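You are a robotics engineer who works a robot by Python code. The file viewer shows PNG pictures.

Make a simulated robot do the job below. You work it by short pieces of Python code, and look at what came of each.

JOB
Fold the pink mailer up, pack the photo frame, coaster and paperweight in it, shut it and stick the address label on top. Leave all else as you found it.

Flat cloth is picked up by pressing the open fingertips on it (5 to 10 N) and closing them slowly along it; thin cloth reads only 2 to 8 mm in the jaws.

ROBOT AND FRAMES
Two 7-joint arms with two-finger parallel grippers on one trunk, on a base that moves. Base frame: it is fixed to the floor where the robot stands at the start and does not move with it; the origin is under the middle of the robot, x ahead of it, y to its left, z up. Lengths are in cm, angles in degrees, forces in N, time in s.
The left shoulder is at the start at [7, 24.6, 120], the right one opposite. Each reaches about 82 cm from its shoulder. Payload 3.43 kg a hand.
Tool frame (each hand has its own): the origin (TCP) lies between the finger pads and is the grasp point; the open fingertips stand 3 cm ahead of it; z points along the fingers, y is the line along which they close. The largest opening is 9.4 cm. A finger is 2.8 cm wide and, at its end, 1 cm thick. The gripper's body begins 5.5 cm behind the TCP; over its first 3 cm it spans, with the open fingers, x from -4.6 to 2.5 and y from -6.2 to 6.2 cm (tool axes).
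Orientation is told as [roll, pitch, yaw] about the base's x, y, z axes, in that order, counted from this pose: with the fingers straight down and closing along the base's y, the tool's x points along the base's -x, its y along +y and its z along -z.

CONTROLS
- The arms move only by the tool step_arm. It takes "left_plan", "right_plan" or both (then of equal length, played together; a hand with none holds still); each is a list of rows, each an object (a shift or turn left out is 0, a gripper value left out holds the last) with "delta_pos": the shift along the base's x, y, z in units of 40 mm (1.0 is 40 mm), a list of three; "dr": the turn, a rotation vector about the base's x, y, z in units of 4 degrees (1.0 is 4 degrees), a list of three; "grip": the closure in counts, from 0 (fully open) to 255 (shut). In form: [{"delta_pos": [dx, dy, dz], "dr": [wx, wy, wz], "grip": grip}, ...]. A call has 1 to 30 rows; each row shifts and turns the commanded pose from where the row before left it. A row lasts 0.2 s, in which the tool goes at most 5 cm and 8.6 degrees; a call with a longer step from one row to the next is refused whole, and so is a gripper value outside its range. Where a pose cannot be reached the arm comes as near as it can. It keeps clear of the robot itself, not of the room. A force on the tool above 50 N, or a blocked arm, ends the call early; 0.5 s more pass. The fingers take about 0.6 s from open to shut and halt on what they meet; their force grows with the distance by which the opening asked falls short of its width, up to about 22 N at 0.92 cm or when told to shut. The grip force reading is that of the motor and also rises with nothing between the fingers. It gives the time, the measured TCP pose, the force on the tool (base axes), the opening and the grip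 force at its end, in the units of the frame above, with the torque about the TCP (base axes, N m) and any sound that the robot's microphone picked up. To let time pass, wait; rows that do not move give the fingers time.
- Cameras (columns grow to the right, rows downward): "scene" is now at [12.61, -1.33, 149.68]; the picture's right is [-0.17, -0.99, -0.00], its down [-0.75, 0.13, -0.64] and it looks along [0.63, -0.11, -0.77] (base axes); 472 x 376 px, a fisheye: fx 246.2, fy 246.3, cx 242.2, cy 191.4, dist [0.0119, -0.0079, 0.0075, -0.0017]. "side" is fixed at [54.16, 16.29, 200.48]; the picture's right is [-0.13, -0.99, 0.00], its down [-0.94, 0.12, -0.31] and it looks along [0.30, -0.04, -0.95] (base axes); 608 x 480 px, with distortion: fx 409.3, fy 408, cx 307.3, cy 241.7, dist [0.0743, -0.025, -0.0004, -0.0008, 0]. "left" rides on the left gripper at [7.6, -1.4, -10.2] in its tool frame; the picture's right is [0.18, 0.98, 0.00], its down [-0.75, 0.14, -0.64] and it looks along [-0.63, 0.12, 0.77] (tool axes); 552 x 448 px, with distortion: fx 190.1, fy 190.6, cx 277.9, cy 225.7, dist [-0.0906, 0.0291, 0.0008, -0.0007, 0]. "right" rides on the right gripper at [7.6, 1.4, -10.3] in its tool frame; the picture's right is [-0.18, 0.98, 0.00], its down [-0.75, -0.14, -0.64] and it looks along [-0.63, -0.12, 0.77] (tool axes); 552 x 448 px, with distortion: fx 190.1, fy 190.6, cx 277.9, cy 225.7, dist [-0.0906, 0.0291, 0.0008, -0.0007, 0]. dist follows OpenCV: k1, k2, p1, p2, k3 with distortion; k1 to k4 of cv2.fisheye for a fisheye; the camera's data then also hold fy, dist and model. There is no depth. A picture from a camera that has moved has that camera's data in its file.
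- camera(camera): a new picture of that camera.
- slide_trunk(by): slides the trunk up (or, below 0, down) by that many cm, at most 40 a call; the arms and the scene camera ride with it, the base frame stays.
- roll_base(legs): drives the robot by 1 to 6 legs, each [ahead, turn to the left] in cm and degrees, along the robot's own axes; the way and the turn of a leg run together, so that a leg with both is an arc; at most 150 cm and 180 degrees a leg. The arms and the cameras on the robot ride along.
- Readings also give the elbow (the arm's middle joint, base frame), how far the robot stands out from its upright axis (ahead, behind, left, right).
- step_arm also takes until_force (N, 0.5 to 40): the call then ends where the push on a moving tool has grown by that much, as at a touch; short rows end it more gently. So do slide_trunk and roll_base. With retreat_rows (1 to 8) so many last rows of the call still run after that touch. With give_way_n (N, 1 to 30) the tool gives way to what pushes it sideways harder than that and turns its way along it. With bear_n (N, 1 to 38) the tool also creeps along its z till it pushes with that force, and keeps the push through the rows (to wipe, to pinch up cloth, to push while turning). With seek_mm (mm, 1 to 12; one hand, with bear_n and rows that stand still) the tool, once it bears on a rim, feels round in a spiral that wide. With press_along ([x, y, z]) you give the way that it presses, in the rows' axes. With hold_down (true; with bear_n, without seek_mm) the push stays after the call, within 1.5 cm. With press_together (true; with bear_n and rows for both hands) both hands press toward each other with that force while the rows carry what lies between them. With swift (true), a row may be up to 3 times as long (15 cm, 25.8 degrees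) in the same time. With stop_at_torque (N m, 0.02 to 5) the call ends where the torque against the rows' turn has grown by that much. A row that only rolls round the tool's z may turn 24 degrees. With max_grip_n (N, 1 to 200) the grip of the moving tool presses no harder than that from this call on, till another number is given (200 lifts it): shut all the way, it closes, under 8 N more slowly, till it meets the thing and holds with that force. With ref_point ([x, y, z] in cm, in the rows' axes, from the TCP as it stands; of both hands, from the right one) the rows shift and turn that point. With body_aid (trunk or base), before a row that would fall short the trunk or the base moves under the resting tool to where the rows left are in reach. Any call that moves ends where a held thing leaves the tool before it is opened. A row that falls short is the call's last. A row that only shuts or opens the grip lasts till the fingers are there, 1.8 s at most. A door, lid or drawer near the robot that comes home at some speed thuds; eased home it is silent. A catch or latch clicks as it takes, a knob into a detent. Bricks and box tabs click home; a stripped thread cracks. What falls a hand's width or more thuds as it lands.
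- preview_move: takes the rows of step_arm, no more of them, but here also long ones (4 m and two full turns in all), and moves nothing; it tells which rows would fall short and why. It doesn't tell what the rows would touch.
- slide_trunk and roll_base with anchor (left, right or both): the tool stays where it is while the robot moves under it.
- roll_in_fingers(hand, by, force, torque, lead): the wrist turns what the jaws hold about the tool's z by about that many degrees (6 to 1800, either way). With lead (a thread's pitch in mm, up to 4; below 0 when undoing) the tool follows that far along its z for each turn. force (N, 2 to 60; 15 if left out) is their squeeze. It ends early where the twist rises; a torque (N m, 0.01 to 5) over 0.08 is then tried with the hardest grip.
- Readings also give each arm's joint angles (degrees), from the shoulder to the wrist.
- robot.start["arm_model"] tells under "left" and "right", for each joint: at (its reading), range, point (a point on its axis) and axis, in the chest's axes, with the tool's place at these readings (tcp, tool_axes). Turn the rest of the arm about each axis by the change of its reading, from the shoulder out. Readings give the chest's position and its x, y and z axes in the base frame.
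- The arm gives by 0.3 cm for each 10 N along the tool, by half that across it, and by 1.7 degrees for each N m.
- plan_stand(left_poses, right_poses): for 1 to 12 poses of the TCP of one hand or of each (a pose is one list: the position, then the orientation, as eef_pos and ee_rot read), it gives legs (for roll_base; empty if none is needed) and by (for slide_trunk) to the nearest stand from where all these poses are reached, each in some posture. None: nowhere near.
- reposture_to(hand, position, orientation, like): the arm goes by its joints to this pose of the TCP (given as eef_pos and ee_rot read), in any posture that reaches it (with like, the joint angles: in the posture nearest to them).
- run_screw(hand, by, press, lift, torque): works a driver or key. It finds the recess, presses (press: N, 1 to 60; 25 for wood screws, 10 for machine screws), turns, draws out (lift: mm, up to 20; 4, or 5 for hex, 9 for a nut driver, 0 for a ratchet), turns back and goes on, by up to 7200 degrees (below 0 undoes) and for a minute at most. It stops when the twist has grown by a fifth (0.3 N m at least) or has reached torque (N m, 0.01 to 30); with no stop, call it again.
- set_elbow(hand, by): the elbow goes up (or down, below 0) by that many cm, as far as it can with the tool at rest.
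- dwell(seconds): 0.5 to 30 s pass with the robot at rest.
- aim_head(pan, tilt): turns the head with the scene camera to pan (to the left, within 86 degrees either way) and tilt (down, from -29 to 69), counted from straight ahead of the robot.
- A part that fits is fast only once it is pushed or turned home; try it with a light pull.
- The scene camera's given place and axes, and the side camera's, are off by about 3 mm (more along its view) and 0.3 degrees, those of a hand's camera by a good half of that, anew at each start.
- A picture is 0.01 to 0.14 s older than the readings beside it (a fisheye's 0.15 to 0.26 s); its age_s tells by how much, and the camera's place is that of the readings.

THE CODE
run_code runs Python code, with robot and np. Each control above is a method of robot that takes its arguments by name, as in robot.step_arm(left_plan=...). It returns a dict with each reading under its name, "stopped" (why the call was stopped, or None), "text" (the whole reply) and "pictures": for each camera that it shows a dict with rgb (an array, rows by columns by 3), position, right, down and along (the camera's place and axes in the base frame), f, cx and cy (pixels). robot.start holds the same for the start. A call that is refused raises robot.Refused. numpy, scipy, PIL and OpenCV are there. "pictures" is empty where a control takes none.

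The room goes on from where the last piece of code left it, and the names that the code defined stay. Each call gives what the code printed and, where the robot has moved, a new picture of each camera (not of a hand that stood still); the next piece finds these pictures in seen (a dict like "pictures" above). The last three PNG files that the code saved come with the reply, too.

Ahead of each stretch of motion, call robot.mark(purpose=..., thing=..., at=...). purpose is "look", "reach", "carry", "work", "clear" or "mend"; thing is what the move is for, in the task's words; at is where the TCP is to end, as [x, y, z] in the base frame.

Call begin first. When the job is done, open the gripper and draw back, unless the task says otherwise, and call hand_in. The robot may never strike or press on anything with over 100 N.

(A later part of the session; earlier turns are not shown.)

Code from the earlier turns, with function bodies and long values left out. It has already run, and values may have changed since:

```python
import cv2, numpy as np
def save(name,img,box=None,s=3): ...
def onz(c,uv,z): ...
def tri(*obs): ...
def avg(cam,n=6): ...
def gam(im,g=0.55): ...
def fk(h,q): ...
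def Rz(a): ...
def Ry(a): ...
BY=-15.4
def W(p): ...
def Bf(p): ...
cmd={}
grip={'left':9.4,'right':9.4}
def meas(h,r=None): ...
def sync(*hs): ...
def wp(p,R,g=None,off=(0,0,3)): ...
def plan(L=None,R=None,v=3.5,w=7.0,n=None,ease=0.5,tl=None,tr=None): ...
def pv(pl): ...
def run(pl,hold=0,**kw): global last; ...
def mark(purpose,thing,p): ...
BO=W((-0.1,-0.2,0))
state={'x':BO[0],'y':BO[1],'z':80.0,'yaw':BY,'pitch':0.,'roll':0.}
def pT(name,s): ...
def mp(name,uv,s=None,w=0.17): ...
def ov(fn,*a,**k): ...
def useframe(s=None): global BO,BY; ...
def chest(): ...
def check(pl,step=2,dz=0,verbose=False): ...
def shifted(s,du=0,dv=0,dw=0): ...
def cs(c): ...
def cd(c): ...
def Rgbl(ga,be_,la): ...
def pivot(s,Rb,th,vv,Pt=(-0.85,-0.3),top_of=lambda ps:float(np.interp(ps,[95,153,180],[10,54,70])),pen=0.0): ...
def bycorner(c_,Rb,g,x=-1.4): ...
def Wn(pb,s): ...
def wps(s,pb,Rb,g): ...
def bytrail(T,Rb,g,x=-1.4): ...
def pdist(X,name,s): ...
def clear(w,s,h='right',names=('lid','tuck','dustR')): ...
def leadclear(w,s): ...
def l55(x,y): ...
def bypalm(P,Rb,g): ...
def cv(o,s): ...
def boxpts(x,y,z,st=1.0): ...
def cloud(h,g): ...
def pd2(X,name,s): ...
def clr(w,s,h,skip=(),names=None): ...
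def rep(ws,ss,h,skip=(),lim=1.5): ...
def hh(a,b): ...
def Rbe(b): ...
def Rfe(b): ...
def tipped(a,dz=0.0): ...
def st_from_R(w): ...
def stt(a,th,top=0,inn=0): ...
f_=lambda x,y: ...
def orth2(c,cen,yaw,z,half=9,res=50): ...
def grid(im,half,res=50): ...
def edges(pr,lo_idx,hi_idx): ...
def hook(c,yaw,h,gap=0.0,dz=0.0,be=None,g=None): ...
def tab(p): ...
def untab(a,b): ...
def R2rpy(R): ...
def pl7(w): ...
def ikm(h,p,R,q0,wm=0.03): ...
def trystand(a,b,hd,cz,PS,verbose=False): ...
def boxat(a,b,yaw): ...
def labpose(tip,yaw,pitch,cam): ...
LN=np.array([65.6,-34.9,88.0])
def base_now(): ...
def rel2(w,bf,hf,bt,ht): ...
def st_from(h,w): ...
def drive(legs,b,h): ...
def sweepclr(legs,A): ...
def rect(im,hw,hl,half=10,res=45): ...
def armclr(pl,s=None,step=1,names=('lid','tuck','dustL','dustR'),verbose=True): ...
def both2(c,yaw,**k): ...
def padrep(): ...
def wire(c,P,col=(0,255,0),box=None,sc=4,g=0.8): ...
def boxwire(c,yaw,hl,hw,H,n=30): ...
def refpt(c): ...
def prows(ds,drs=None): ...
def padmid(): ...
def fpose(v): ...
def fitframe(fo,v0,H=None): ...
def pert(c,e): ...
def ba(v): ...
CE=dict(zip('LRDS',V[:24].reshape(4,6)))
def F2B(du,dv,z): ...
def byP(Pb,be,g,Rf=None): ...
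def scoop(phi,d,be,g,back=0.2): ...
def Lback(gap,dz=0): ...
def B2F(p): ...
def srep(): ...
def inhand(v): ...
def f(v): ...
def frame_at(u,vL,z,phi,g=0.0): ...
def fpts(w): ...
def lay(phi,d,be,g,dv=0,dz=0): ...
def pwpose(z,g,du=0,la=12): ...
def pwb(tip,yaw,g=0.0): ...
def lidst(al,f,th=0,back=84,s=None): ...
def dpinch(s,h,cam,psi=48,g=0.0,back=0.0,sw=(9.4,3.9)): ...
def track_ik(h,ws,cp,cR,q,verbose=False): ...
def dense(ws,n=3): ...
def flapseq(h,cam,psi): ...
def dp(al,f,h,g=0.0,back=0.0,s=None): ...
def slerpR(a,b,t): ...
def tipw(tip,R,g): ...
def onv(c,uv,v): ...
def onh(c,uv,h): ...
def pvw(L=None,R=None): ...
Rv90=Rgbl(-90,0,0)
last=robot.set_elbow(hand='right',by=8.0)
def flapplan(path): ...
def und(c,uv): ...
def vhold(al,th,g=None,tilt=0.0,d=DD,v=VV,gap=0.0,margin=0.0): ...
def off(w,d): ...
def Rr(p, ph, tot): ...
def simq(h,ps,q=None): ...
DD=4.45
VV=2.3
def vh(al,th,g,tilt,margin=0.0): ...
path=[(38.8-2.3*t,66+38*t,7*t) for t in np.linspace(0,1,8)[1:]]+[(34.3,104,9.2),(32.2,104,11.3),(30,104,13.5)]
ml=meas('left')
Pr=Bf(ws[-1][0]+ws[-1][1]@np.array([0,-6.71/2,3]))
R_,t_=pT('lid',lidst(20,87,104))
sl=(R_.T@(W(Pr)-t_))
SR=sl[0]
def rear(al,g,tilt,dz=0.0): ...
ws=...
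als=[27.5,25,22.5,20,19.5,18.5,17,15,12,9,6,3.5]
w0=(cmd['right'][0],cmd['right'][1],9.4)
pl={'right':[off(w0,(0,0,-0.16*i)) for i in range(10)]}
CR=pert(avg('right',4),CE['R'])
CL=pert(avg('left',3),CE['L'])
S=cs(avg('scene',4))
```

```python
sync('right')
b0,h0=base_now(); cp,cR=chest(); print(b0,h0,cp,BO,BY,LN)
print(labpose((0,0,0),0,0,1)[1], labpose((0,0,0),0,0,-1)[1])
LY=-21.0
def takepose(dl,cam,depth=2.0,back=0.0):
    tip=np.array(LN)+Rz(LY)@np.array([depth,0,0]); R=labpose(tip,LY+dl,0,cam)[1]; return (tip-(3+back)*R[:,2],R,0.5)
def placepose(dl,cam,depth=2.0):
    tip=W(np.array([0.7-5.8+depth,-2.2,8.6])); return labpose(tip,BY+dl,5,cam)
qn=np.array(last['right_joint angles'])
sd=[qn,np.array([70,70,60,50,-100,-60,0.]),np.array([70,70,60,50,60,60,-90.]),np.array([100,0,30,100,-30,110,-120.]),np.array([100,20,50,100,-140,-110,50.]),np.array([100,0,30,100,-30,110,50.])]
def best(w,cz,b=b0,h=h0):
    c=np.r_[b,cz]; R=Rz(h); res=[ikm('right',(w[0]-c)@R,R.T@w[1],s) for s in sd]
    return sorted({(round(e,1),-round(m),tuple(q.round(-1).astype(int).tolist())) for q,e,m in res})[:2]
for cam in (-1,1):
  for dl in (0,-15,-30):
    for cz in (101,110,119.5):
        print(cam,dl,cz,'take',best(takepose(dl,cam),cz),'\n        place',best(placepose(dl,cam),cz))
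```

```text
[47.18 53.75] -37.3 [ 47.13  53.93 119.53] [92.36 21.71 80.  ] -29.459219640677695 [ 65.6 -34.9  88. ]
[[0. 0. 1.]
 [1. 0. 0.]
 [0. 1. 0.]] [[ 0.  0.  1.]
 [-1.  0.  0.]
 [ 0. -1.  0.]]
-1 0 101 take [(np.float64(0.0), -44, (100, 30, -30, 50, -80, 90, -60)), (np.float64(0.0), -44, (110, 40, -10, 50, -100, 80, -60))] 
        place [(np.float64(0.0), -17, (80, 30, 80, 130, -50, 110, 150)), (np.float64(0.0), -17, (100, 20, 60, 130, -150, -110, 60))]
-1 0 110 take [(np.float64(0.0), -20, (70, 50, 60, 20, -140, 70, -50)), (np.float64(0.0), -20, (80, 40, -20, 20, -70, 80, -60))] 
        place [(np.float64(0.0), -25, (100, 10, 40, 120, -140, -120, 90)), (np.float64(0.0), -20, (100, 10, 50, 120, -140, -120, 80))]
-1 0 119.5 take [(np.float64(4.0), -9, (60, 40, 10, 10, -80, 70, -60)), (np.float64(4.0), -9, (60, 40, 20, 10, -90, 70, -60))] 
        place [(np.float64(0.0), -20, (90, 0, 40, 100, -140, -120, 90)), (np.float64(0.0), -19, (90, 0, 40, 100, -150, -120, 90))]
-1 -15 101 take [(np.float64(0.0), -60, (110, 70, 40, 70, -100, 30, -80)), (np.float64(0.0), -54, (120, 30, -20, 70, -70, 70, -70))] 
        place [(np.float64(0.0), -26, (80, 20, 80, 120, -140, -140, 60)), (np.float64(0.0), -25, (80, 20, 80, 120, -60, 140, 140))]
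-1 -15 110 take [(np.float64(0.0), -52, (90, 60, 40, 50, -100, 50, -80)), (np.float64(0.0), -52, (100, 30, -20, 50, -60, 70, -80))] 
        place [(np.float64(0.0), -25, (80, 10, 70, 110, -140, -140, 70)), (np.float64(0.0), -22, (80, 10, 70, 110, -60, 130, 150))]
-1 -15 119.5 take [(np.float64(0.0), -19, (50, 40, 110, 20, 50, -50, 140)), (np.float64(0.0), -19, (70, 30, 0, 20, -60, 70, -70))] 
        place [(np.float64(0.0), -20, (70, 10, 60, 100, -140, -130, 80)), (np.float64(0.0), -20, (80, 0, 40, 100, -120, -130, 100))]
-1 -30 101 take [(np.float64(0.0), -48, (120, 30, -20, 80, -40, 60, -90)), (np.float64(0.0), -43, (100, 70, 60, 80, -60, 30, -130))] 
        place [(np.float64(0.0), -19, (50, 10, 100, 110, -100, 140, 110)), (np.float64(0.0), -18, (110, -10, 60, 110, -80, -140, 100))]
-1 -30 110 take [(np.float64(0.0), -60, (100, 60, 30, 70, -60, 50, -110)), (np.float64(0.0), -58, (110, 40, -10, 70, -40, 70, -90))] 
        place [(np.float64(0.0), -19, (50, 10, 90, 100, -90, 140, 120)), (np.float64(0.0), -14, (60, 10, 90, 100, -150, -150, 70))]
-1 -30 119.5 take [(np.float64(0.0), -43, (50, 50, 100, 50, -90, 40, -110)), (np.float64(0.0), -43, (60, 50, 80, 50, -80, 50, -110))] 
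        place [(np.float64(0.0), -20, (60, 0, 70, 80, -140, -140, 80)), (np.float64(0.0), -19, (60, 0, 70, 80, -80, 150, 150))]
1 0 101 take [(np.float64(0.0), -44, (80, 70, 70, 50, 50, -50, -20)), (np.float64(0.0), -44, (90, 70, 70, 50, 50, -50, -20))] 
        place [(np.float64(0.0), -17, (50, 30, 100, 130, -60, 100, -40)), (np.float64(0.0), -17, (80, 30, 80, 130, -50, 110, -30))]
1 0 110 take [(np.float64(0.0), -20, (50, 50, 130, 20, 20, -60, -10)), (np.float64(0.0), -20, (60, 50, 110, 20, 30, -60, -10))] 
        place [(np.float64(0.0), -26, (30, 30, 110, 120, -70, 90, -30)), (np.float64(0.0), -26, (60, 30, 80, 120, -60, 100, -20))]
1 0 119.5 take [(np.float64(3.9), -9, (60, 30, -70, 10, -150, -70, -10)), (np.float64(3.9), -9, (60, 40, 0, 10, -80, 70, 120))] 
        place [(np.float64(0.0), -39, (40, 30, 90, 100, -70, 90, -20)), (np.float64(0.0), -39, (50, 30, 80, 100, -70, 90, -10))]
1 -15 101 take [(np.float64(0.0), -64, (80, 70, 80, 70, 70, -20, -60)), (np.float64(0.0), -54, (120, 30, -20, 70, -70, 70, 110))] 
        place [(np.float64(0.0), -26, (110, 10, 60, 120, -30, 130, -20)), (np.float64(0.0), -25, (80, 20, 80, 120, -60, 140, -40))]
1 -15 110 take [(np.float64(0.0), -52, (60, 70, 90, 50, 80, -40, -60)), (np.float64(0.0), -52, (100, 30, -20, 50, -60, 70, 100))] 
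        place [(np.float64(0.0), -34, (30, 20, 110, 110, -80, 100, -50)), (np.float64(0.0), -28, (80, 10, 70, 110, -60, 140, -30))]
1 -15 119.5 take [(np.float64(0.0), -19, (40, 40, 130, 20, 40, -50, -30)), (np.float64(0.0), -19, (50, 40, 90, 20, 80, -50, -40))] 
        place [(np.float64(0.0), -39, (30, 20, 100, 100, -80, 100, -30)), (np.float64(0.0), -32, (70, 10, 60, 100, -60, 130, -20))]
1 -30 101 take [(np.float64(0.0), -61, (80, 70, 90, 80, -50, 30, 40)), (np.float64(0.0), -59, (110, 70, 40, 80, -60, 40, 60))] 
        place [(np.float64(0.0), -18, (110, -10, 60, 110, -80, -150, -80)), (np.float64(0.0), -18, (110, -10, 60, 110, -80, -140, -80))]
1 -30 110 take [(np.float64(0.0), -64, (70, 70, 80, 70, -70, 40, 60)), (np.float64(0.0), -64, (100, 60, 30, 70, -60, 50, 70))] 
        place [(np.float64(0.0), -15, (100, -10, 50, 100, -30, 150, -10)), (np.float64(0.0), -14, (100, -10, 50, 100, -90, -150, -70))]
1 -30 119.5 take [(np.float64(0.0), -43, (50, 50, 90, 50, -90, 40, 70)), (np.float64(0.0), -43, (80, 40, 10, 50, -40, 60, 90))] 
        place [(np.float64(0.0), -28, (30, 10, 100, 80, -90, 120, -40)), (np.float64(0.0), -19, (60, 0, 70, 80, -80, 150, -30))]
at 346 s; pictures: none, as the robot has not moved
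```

```python
DL=-22
wt=takepose(DL,1,1.8); wpre=takepose(DL,1,1.8,6.0); wpre=(wpre[0]+np.array([0,0,0.3]),wpre[1],3.5)
for s in ([80,40,30,45,-55,55,85.],[70,45,55,45,-70,50,75.]):
    q,e,m=ikm('right',(wt[0]-cp)@cR,cR.T@wt[1],np.array(s)); print('take',q.round(0),round(e,2))
qp,e,m=ikm('right',(wpre[0]-cp)@cR,cR.T@wpre[1],q); print('pre',qp.round(0),e)
mR=meas('right'); lift=[(mR[0]+np.array([0,0,2.0]),mR[1],9.4),(mR[0]+np.array([0,0,5.5])+Rz(BY)@np.array([-1,-2,0]),mR[1],9.0)]
Q,E=simq('right',lift); q1=Q[-1]
def jw(h,q,g): 
    a,b,_=fk(h,q); return (cR@a+cp,cR@b,g)
mid=[jw('right',q1+(qp-q1)*t,9-5.5*t) for t in np.linspace(0,1,9)[1:-1]]
for w in mid: print(Bf(w[0]+3*w[1][:,2]).round(1),(w[0]+3*w[1][:,2]).round(1),(Rz(BY).T@w[1][:,2]).round(2),(Rz(BY).T@w[1][:,0]).round(2))
```

```text
take [ 74.  41.  23.  37. -68.  62.  96.] 0.0
take [ 68.  47.  47.  37. -84.  55.  94.] 0.0
pre [ 75.  62.  48.  61. -86.  60.  78.] 0.00032879005315719027
[-0.1 -0.9 11.3] [91.8 21.  91.3] [ 0.13  0.22 -0.97] [-0.42 -0.87 -0.26]
[ 5.7 -4.6 10.1] [95.  14.9 90.1] [ 0.31  0.36 -0.88] [-0.71 -0.52 -0.47]
[ 10.6 -11.    9. ] [96.2  7.  89. ] [ 0.51  0.4  -0.76] [-0.81 -0.07 -0.58]
[ 13.8 -19.6   7.9] [94.7 -2.1 87.9] [ 0.7   0.35 -0.62] [-0.71  0.37 -0.59]
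[ 14.5 -29.8   7. ] [ 90.3 -11.4  87. ] [ 0.85  0.23 -0.48] [-0.48  0.71 -0.52]
[ 12.4 -40.7   6.5] [ 83.2 -19.8  86.5] [ 0.94  0.07 -0.32] [-0.19  0.91 -0.37]
[  7.6 -51.3   6.9] [ 73.8 -26.7  86.9] [ 0.98 -0.1  -0.16] [ 0.06  0.98 -0.19]
at 346 s; pictures: none, as the robot has not moved
```

```python
print(Bf(wpre[0]+3*wpre[1][:,2]))
def mkpath(tips,ts):
    return [tipw(t,jw('right',q1+(qp-q1)*s,0)[1],9-5.5*s) for t,s in zip(tips,ts)]
mLm=meas('left')
wsL=[off((cmd['left'][0],cmd['left'][1],0.0),(0.5,0.6,3.5)),wp((8.5,9.5,14),Rgbl(90,0,14),0.0)]
for tips in ([(-4.5,-10,15),(-2,-27,14.5),(-2.0,-46,11.5)],[(-5,-10,15),(-5,-27,14.5),(-4,-46,11.5)],[(-2,-10,15),(2,-27,14.5),(1,-46,11.5)]):
    wsR=lift+mkpath(tips,(0.25,0.53,0.82))+[wpre]
    grip['right']=9.4
    pl=plan(R=wsR,v=4.2,w=7.5); Q,E=simq('right',pl['right']+[wt])
    print(len(pl['right']),'maxerr',E.max().round(2),'max step',np.abs(np.diff(Q,axis=0)).max(0).round(0)); print(Q[::4].round(0),Q[-1].round(0)); check(pl); pv(pl)
```

```text
[  0.49 -60.79   8.3 ]
32 maxerr 0.0 max step [12. 12.  5. 25.  5.  8. 15.]
[[107.  -2.  50.  77. -43. -67. -15.]
 [116.   9.  51.  90. -41. -66. -10.]
 [122.  22.  46. 102. -47. -48.   1.]
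 [129.  34.  34. 112. -57. -25.  16.]
 [137.  41.  14. 116. -60.   3.  22.]
 [137.  57.   6. 115. -59.  20.  23.]
 [126.  74.  12. 106. -72.  35.  36.]
 [102.  66.  21.  85. -81.  59.  62.]
 [ 73.  43.  30.  37. -73.  60.  95.]] [ 73.  43.  30.  37. -73.  60.  95.]
right ikerr 0.0 q [ 84.  56.  27.  61. -77.  68.  80.] q4 61.0 116.0 {'table': 1.8, 'disp': 6.7}
preview(31 rows): every row is in reach
32 maxerr 0.0 max step [12. 12.  6. 25.  5.  9. 15.]
[[107.  -2.  50.  77. -43. -67. -15.]
 [117.   9.  51.  90. -41. -66. -10.]
 [122.  23.  46. 102. -47. -48.   2.]
 [131.  34.  32. 113. -58. -24.  17.]
 [141.  39.   9. 121. -60.   8.  22.]
 [144.  58.  -3. 120. -62.  24.  22.]
 [138.  79.   0. 110. -74.  33.  35.]
 [105.  66.  17.  86. -81.  61.  62.]
 [ 73.  43.  28.  37. -71.  60.  95.]] [ 73.  43.  28.  37. -71.  60.  95.]
right ikerr 0.0 q [ 85.  55.  24.  61. -76.  69.  80.] q4 61.0 122.0 {'table': 1.8, 'disp': 6.7}
preview(31 rows): every row is in reach
32 maxerr 0.0 max step [10. 13.  4. 25.  4.  7. 15.]
[[107.  -2.  50.  77. -43. -67. -15.]
 [116.   9.  52.  89. -41. -66. -11.]
 [120.  21.  47.  98. -45. -50.  -0.]
 [125.  33.  37. 105. -52. -28.  12.]
 [129.  43.  24. 108. -56.  -4.  20.]
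 [126.  57.  20. 106. -55.  14.  22.]
 [112.  70.  27. 100. -69.  32.  37.]
 [ 96.  66.  31.  82. -81.  54.  62.]
 [ 71.  45.  36.  37. -77.  58.  94.]] [ 71.  45.  36.  37. -77.  58.  94.]
right ikerr 0.0 q [ 82.  58.  33.  61. -80.  66.  79.] q4 61.0 108.0 {'table': 1.8, 'disp': 6.5}
preview(31 rows): every row is in reach
at 346 s; pictures: scene, side
```

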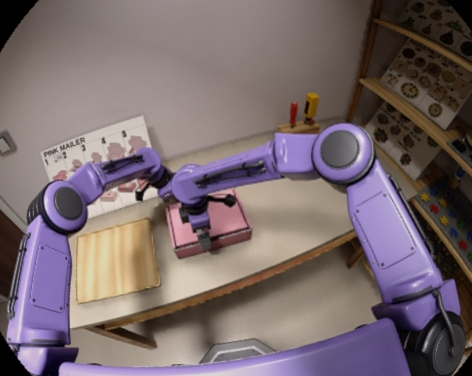

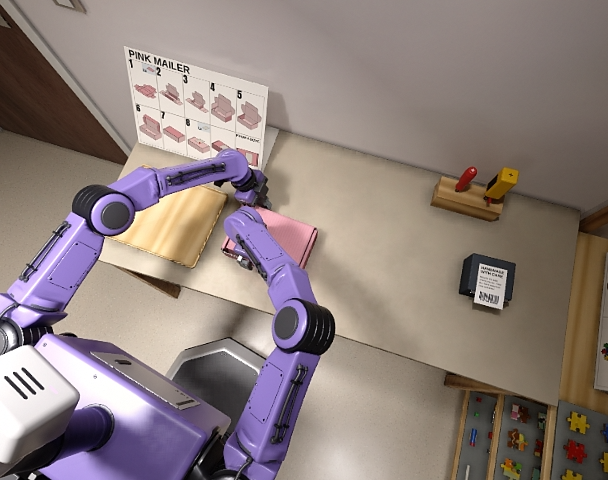

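```python
pl=plan(L=wsL,R=lift,v=2.5)
print([round(float(hh(a,b)),1) for a,b in zip(pl['left'],pl['right'])]); rep(pl['left'],state,'left',lim=1.5)
if pv(pl):
    mark('clear','pink mailer',lift[-1][0]); run(pl)
    CL=pert(avg('left',4),CE['L']); S=cs(avg('scene',4)); CR=pert(avg('right',4),CE['R'])
    save('A1.png',gam(S['rgb'],0.7),(160,180,265,270),10)
    ov('A2.png',CL,state,box=(0,0,400,300),sc=2.8)
```

```text
[4.4, 4.8, 4.9, 5.2, 6.1, 7.2]
  tip [10.   5.5  4.8] g 0.0 {'F:back': 0.3, 'F:lid': 0.3}
  tip [10.4  5.8  6.4] g 0.0 {'F:back': 1.0, 'F:lid': 1.0}
  tip [10.5  6.2  8.6] g 0.0 {'F:back': 1.3, 'F:lid': 1.3}
  tip [10.1  7.1 10.9] g 0.0 {}
  tip [ 9.3  8.4 12.8] g 0.0 {}
  tip [ 8.5  9.5 14. ] g 0.0 {}
preview(5 rows): every row is in reach
t 348.3 stopped: None []
  l tip [ 8.24  9.43 14.  ] z [-0.   -0.24 -0.97] x [-0.01  0.97 -0.24] F [-0.47 -0.38  0.  ] T [-0.    0.01 -0.01] w 0.03 gf 12.8 dev 0.26 0.4 q [119.   7.  22.  67.   5. -61. -54.]
  r tip [-6.02  0.5  12.61] z [ 0.    0.01 -1.  ] x [-0.   -1.   -0.01] F [-0.41  0.11  0.2 ] T [ 0.01 -0.    0.02] w 8.99 gf 0.0 dev 0.37 0.8 q [115.   4.  52.  85. -38. -70. -14.]
  >> left joints allow a turn about the tool's z of: [140.0, -250.0]
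  >> right joints allow a turn about the tool's z of: [140.0, -180.0]
  >> stops so far: 1
at 348 s; pictures: scene, right, left, side, A1.png, A2.png
```

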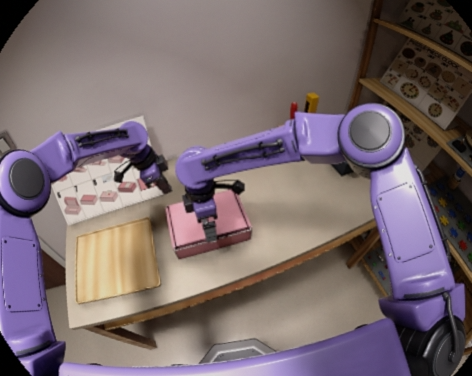

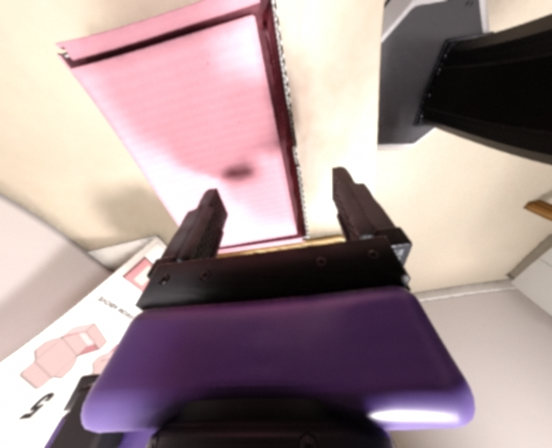

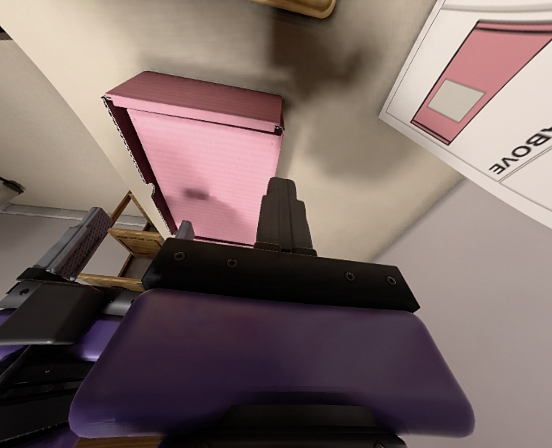

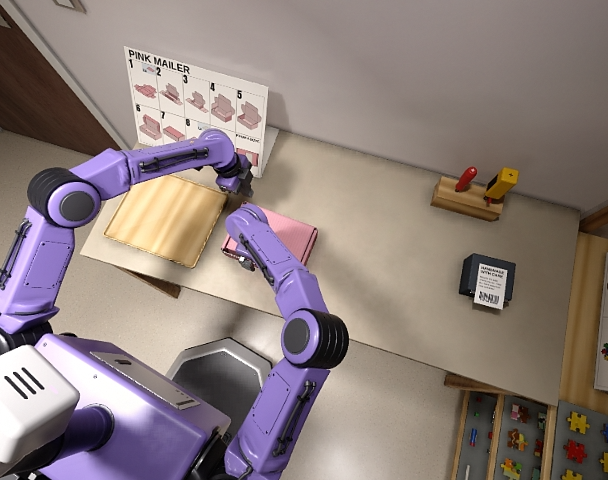

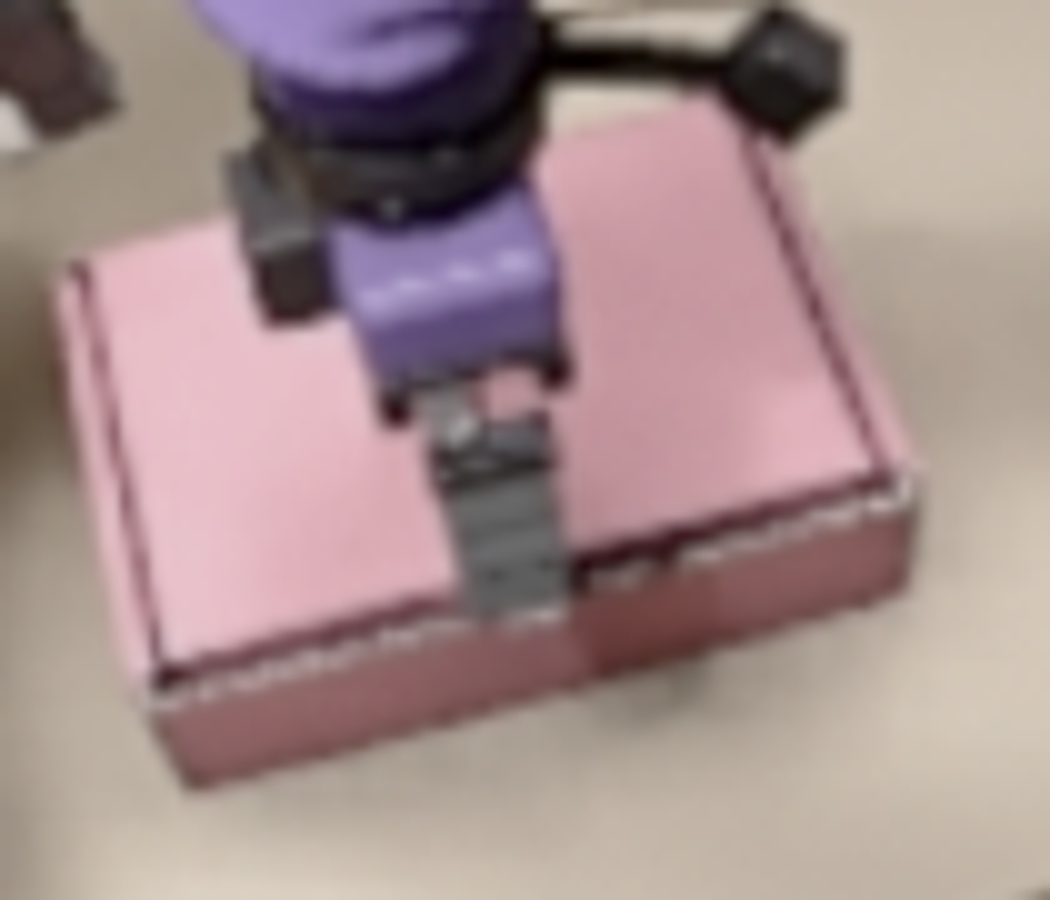

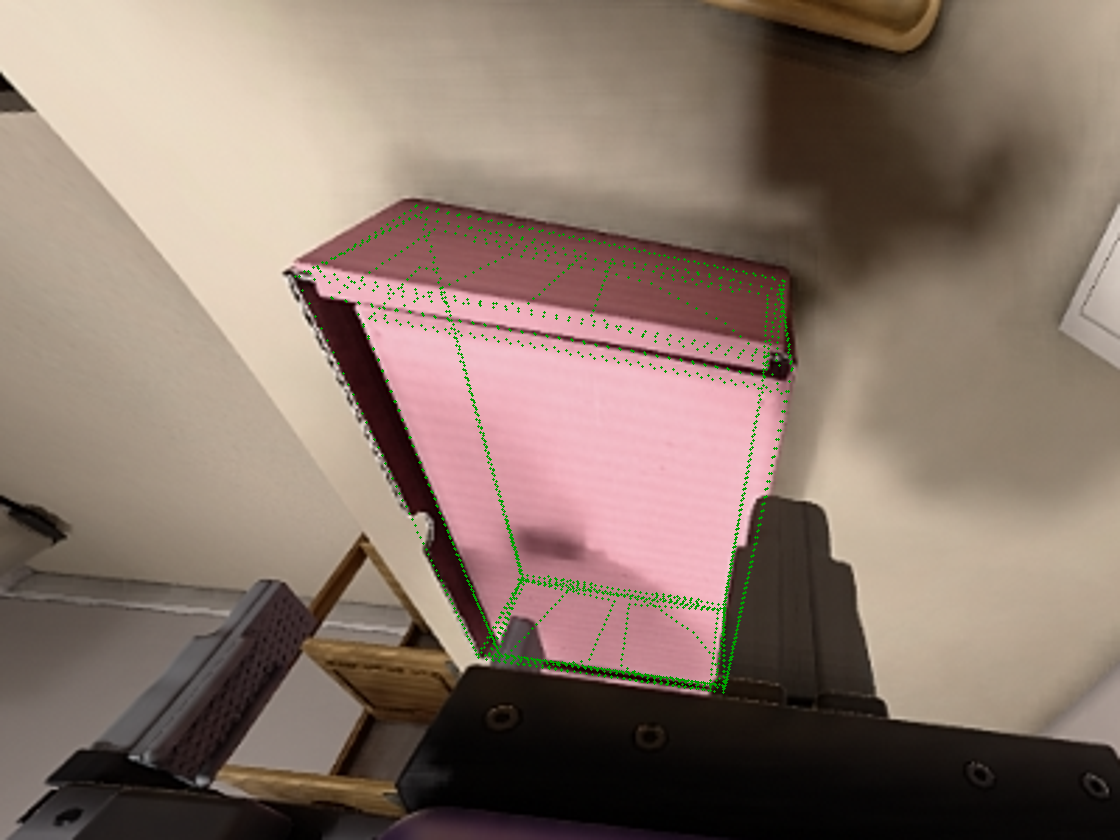

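```python
q1=np.array(last['right_joint angles'])
wsR=mkpath([(-4.5,-10,15),(-1,-27,14.5),(-1.0,-46,11.5)],(0.25,0.53,0.82))+[wpre]
pl=plan(R=wsR,v=4.2,w=7.5); Q,E=simq('right',pl['right']+[wt]); print(len(pl['right']),E.max(),Q[::5].round(0)); check(pl)
if pv(pl):
    mark('reach','address label',wt[0]); run(pl)
    CR=pert(avg('right',5),CE['R']); D=cd(avg('side',5)); S=cs(avg('scene',5))
    save('A1.png',CR['rgb'],(130,60,430,300),3.6)
    save('A2.png',gam(D['rgb'],0.7),(430,240,540,350),9)
```

```text
31 0.0020494978931214687 [[115.   4.  52.  85. -39. -70. -14.]
 [120.  16.  48.  97. -43. -54.  -4.]
 [128.  31.  36. 110. -53. -29.  12.]
 [135.  42.  16. 115. -57.   2.  20.]
 [131.  65.  12. 111. -60.  21.  23.]
 [112.  72.  21.  96. -76.  44.  48.]
 [ 84.  57.  29.  61. -78.  67.  80.]]
right ikerr 0.0 q [ 84.  57.  29.  61. -78.  67.  80.] q4 61.0 115.0 {'table': 1.8, 'disp': 6.7}
preview(30 rows): every row is in reach
t 355.0 stopped: None []
  l tip [ 8.22  9.38 13.96] z [-0.   -0.24 -0.97] x [-0.01  0.97 -0.24] F [ 0.56 -0.37 -0.5 ] T [0.01 0.03 0.  ] w 0.03 gf 12.6 dev 0.29 0.4 q [119.   7.  22.  67.   5. -60. -54.]
  r tip [  0.31 -60.93   8.12] z [ 0.97 -0.24  0.01] x [0.24 0.97 0.  ] F [ 1.08 -0.08  0.6 ] T [ 0.01 -0.    0.02] w 3.52 gf 0.0 dev 0.31 0.9 q [ 84.  55.  26.  61. -77.  70.  79.]
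  >> right joints allow a turn about the tool's z of: [90.0, -320.0]
  >> stops so far: 1
at 355 s; pictures: scene, right, side, A1.png, A2.png
```

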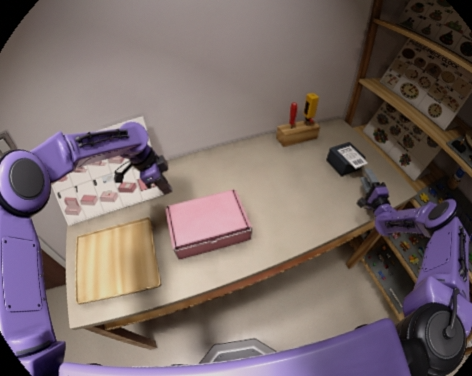

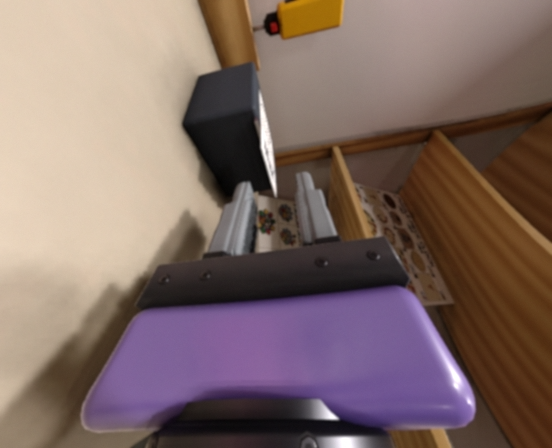

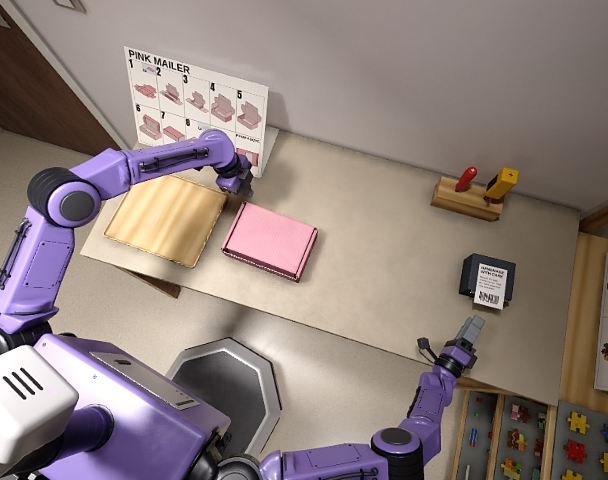

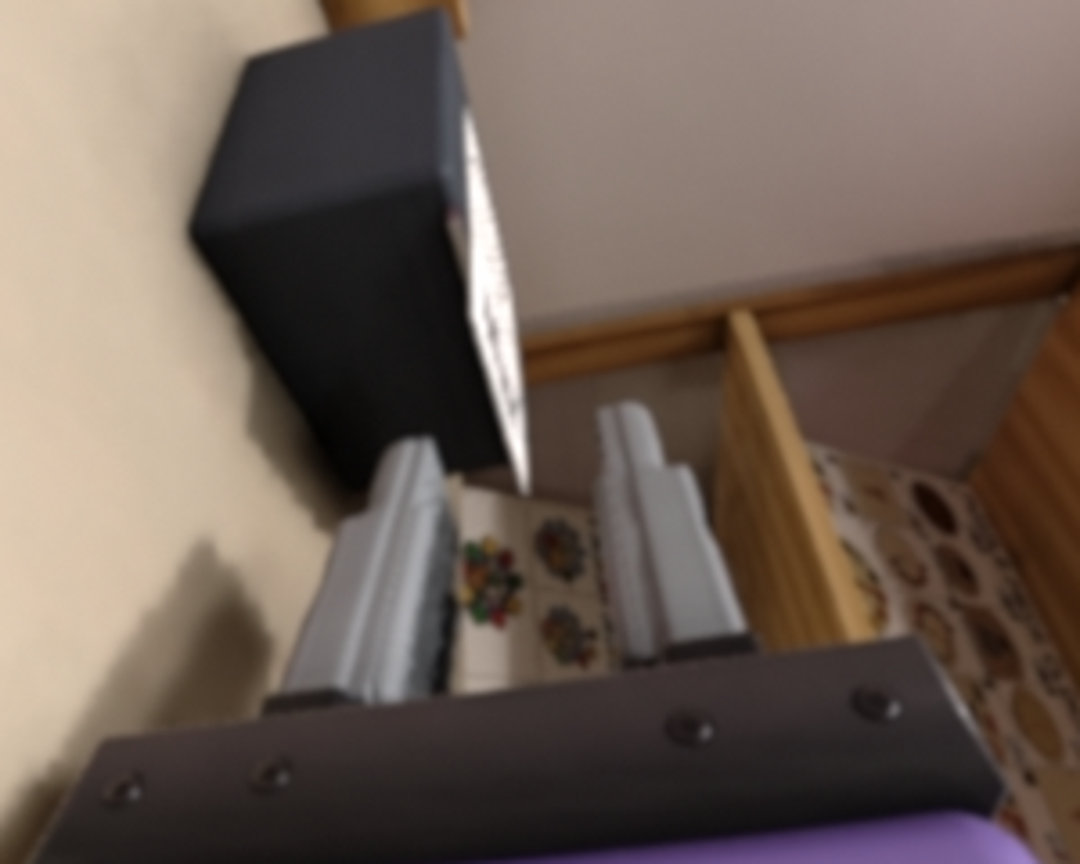

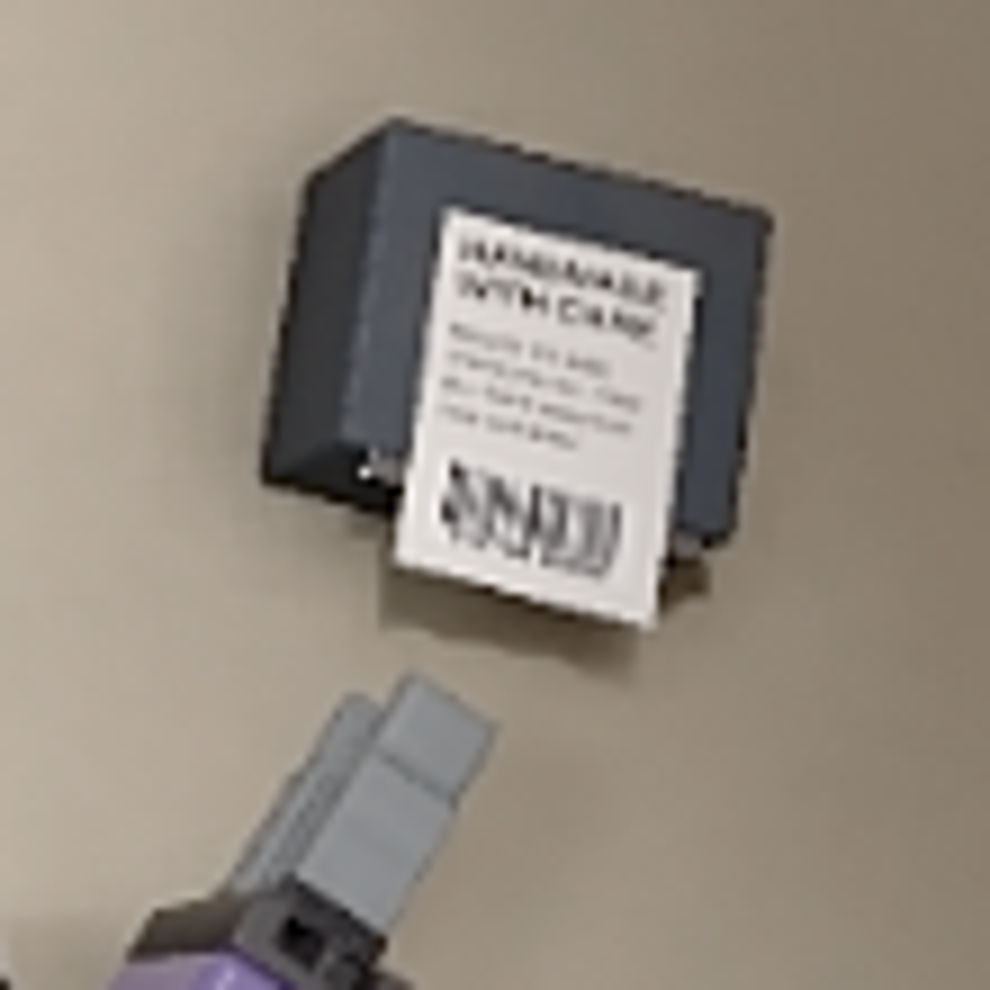

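```python
fr=cv((130,60),3.6); fd=cv((430,240),9)
pts={'FL':((467,110),(447,210)),'NL':((470,312),(395,562)),'NR':((528,492),(653,627)),'bar':((452,213),(365,468)),'dNLt':((440,180),(340,440)),'dNLb':((193,232),(262,480)),'dFLt':((442,10),(392,120)),'dFLb':((247,60),(308,180))}
T={}
for k,(a,b) in pts.items():
    X,e=tri((CR,fr(*a)),(D,fd(*b))); T[k]=X; print(k,X.round(2),np.round(e,1), (Rz(LY).T@(X-LN)).round(2))
m=meas('right'); g=3.52
for sx,pp in ((1.4,(413,673)),(-1.4,(500,722))):
    P=m[0]+m[1]@np.array([sx,g/2+0.8,3]); print('finger corner',P.round(2),'seen at',onz(D,fd(*pp),P[2])[0].round(2))
z=88.0
C=[onz(D,fd(*p),z)[0] for p in [(447,210),(698,272),(395,562),(653,627)]]; print(np.round(C,2), np.linalg.norm(C[0]-C[2]),np.linalg.norm(C[0]-C[1]), np.degrees(np.arctan2(*((C[0]+C[1]-C[2]-C[3])[[1,0]]))))
```

```text
FL [ 77.52 -36.45  87.64] [0.7 0.3] [11.69  2.82 -0.36]
NL [ 67.06 -31.95  87.57] [1.1 0.4] [ 0.3   3.27 -0.43]
NR [ 64.27 -38.94  87.72] [1.2 0.6] [ 0.2  -4.25 -0.28]
bar [ 69.95 -31.9   87.43] [0.3 0.1] [ 2.98  4.36 -0.57]
dNLt [ 70.83 -31.54  87.25] [1.2 0.4] [ 3.68  5.01 -0.75]
dNLb [ 70.91 -31.52  80.48] [0.1 0. ] [ 3.74  5.06 -7.52]
dFLt [ 80.73 -35.56  87.37] [0.3 0.1] [14.36  4.8  -0.63]
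dFLb [ 80.7  -35.55  80.28] [0.3 0.1] [14.33  4.81 -7.72]
finger corner [ 63.6  -30.45  90.68] seen at [ 63.38 -30.35  90.68]
finger corner [ 61.67 -32.48  90.68] seen at [ 61.71 -32.44  90.68]
[[ 77.49 -36.23  88.  ]
 [ 74.61 -43.24  88.  ]
 [ 66.93 -31.82  88.  ]
 [ 64.11 -38.85  88.  ]] 11.445031683103103 7.584869614918674 -22.654527365271242
at 355 s; pictures: none, as the robot has not moved
```

```python
LN=np.array([65.6,-35.42,87.62]); LY=-22.7; DL=-20.5
wt=takepose(DL,1,1.7); w1=takepose(DL,1,1.7,2.5)
pl=plan(R=[(w1[0],w1[1],2.6),(wt[0],wt[1],1.6)],v=1.3)
if pv(pl):
    run(pl,hold=1,max_grip_n=200)
    m=meas('right'); print('tip in label frame',Rz(LY).T@(m[0]+3*m[1][:,2]-LN), m[1].round(3))
    CR=pert(avg('right',4),CE['R']); D=cd(avg('side',4))
    save('A1.png',CR['rgb'],(180,60,380,280),4.5)
    save('A2.png',gam(D['rgb'],0.7),(430,240,540,350),9)
```

```text
preview(5 rows): every row is in reach
t 356.8 stopped: None []
  l tip [ 8.23  9.37 13.96] z [-0.   -0.24 -0.97] x [-0.01  0.97 -0.24] F [ 0.11 -0.4   0.7 ] T [-0.02 -0.01 -0.02] w 0.03 gf 12.5 dev 0.29 0.4 q [119.   7.  22.  67.   5. -60. -54.]
  r tip [  6.45 -62.69   7.36] z [ 0.97 -0.24  0.01] x [ 0.24  0.97 -0.  ] F [ 0.19 -0.12  0.2 ] T [-0.05 -0.03 -0.03] w 1.6 gf 0.0 dev 0.30 0.9 q [ 68.  40.  29.  29. -70.  60.  98.]
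  >> right joints allow a turn about the tool's z of: [70.0, -270.0]
  >> stops so far: 1
tip in label frame [ 1.67  0.02 -0.26] [[ 0.69 -0.01  0.72]
 [ 0.72  0.01 -0.69]
 [-0.    1.    0.01]]
at 357 s; pictures: scene, right, side, A1.png, A2.png
```

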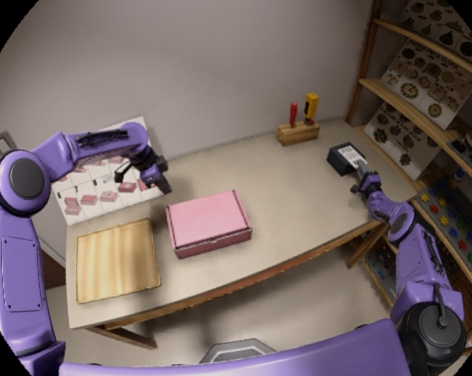

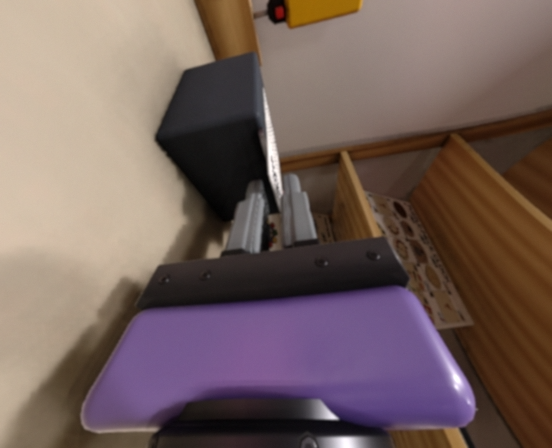

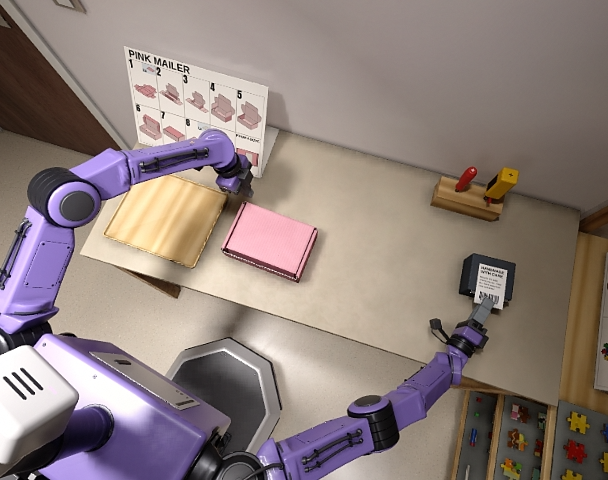

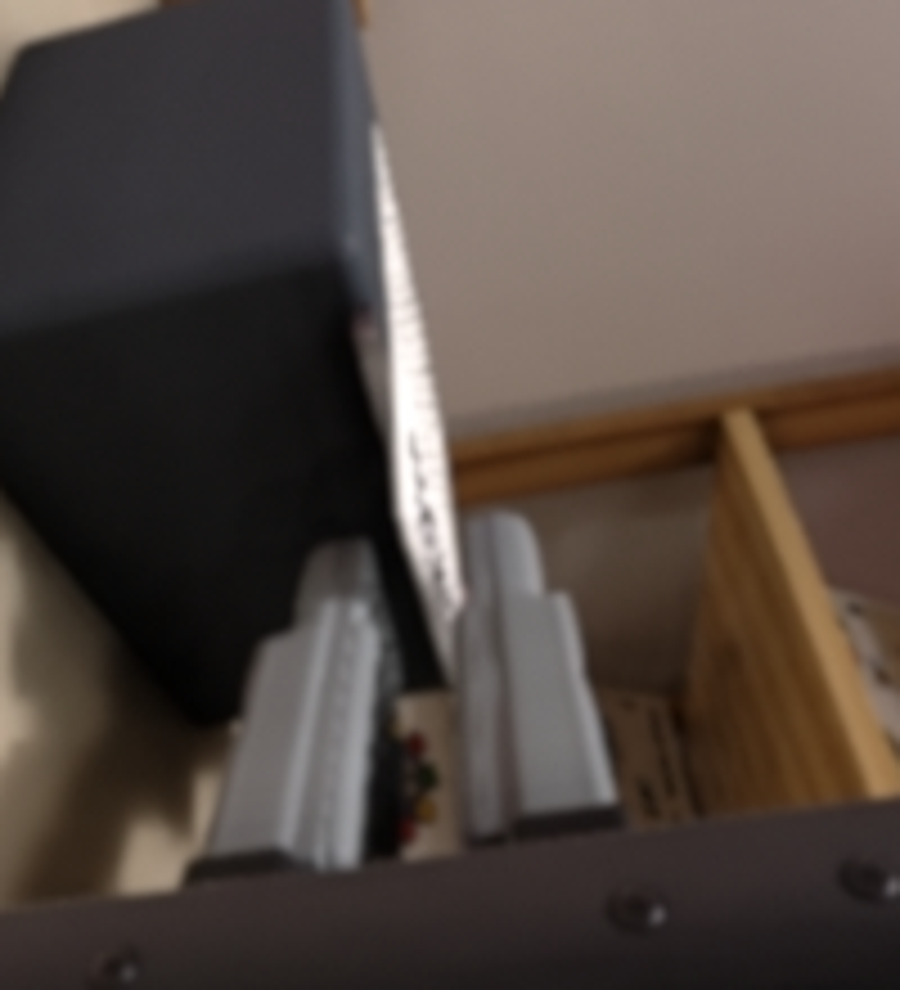

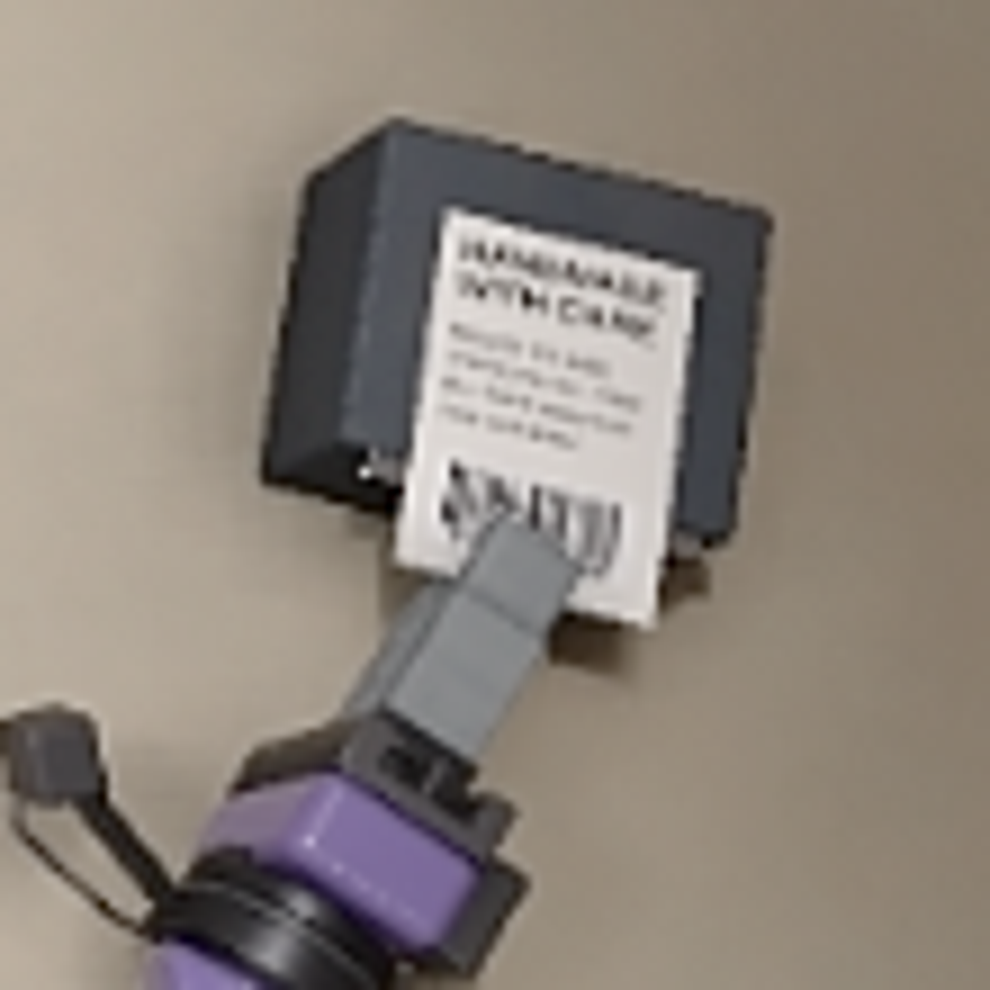

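```python
w0=(cmd['right'][0],cmd['right'][1],1.6); up=np.array([0,0,0.28])
pl={'right':[w0,(w0[0]+up,w0[1],1.0),(w0[0]+up,w0[1],1.0),(w0[0]+up,w0[1],0.0)]}
run(pl,hold=1,max_grip_n=200)
m=meas('right'); print('tip in label frame',Rz(LY).T@(m[0]+3*m[1][:,2]-LN))
LREL=(m[1].T@(LN-m[0]),m[1].T@Rz(LY)); print(LREL)
```

```text
t 358.0 stopped: None []
  l tip [ 8.42  9.57 14.06] z [-0.   -0.24 -0.97] x [-0.01  0.97 -0.24] F [0.09 0.86 0.4 ] T [ 0.    0.01 -0.02] w 0.03 gf 12.6 dev 0.11 0.4 q [119.   7.  22.  67.   5. -60. -54.]
  r tip [  6.51 -62.7    7.64] z [ 0.97 -0.24  0.01] x [0.24 0.97 0.  ] F [ 0.3   0.28 -0.4 ] T [0.07 0.03 0.04] w 0.03 gf 22.3 dev 0.30 0.8 q [ 69.  41.  29.  30. -70.  60.  98.]
  >> right joints allow a turn about the tool's z of: [70.0, -270.0]
  >> stops so far: 1
tip in label frame [1.73 0.   0.02]
(array([-0.61,  0.  ,  1.38]), array([[ 0.35,  0.94,  0.  ],
       [-0.01,  0.  ,  1.  ],
       [ 0.94, -0.35,  0.01]]))
at 358 s; pictures: scene, right, side
```

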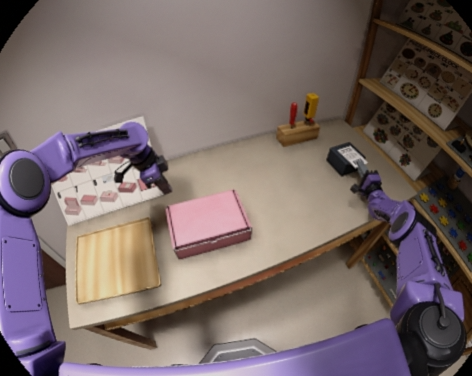

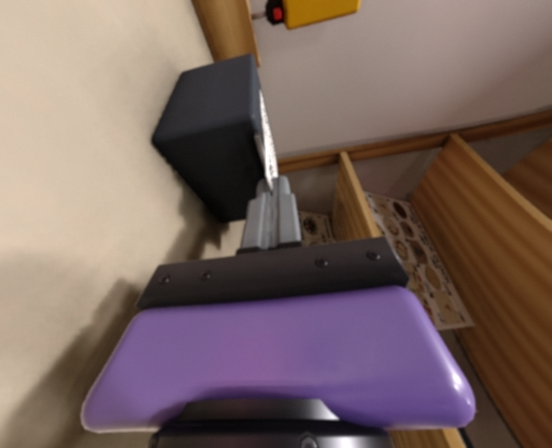

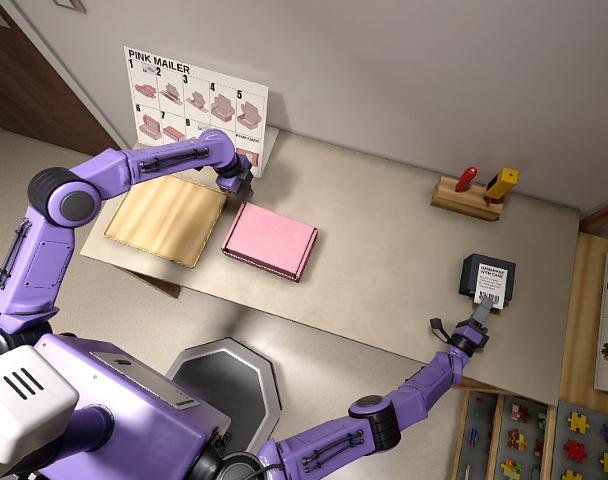

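```python
w0=(cmd['right'][0],cmd['right'][1],0.0); ax=Rz(LY)@np.array([1.,0,0])
pl={'right':[(w0[0]-ax*s+np.array([0,0,0.1*s+0.07*s*s]),w0[1],0.0) for s in np.linspace(0,3.6,9)]}
mark('carry','address label',placepose(DL,1,1.7)[0])
run(pl,until_force=9)
CR=pert(avg('right',4),CE['R']); D=cd(avg('side',4))
save('A1.png',CR['rgb'],(180,40,380,260),4.5)
save('A2.png',gam(D['rgb'],0.7),(430,240,540,350),9)
```

```text
t 360.0 stopped: None []
  l tip [ 8.42  9.59 14.07] z [-0.   -0.24 -0.97] x [-0.01  0.97 -0.24] F [ 0.06 -0.31 -0.7 ] T [ 0.03  0.03 -0.01] w 0.03 gf 12.4 dev 0.13 0.4 q [119.   7.  22.  67.   5. -61. -54.]
  r tip [  2.76 -63.2    8.93] z [ 0.97 -0.24  0.01] x [0.24 0.97 0.  ] F [0.66 0.26 0.  ] T [-0.    0.02  0.03] w 0.04 gf 0.0 dev 0.32 0.8 q [ 80.  51.  27.  50. -76.  65.  88.]
  >> right joints allow a turn about the tool's z of: [80.0, -310.0]
  >> stops so far: 1
at 360 s; pictures: scene, right, side, A1.png, A2.png
```

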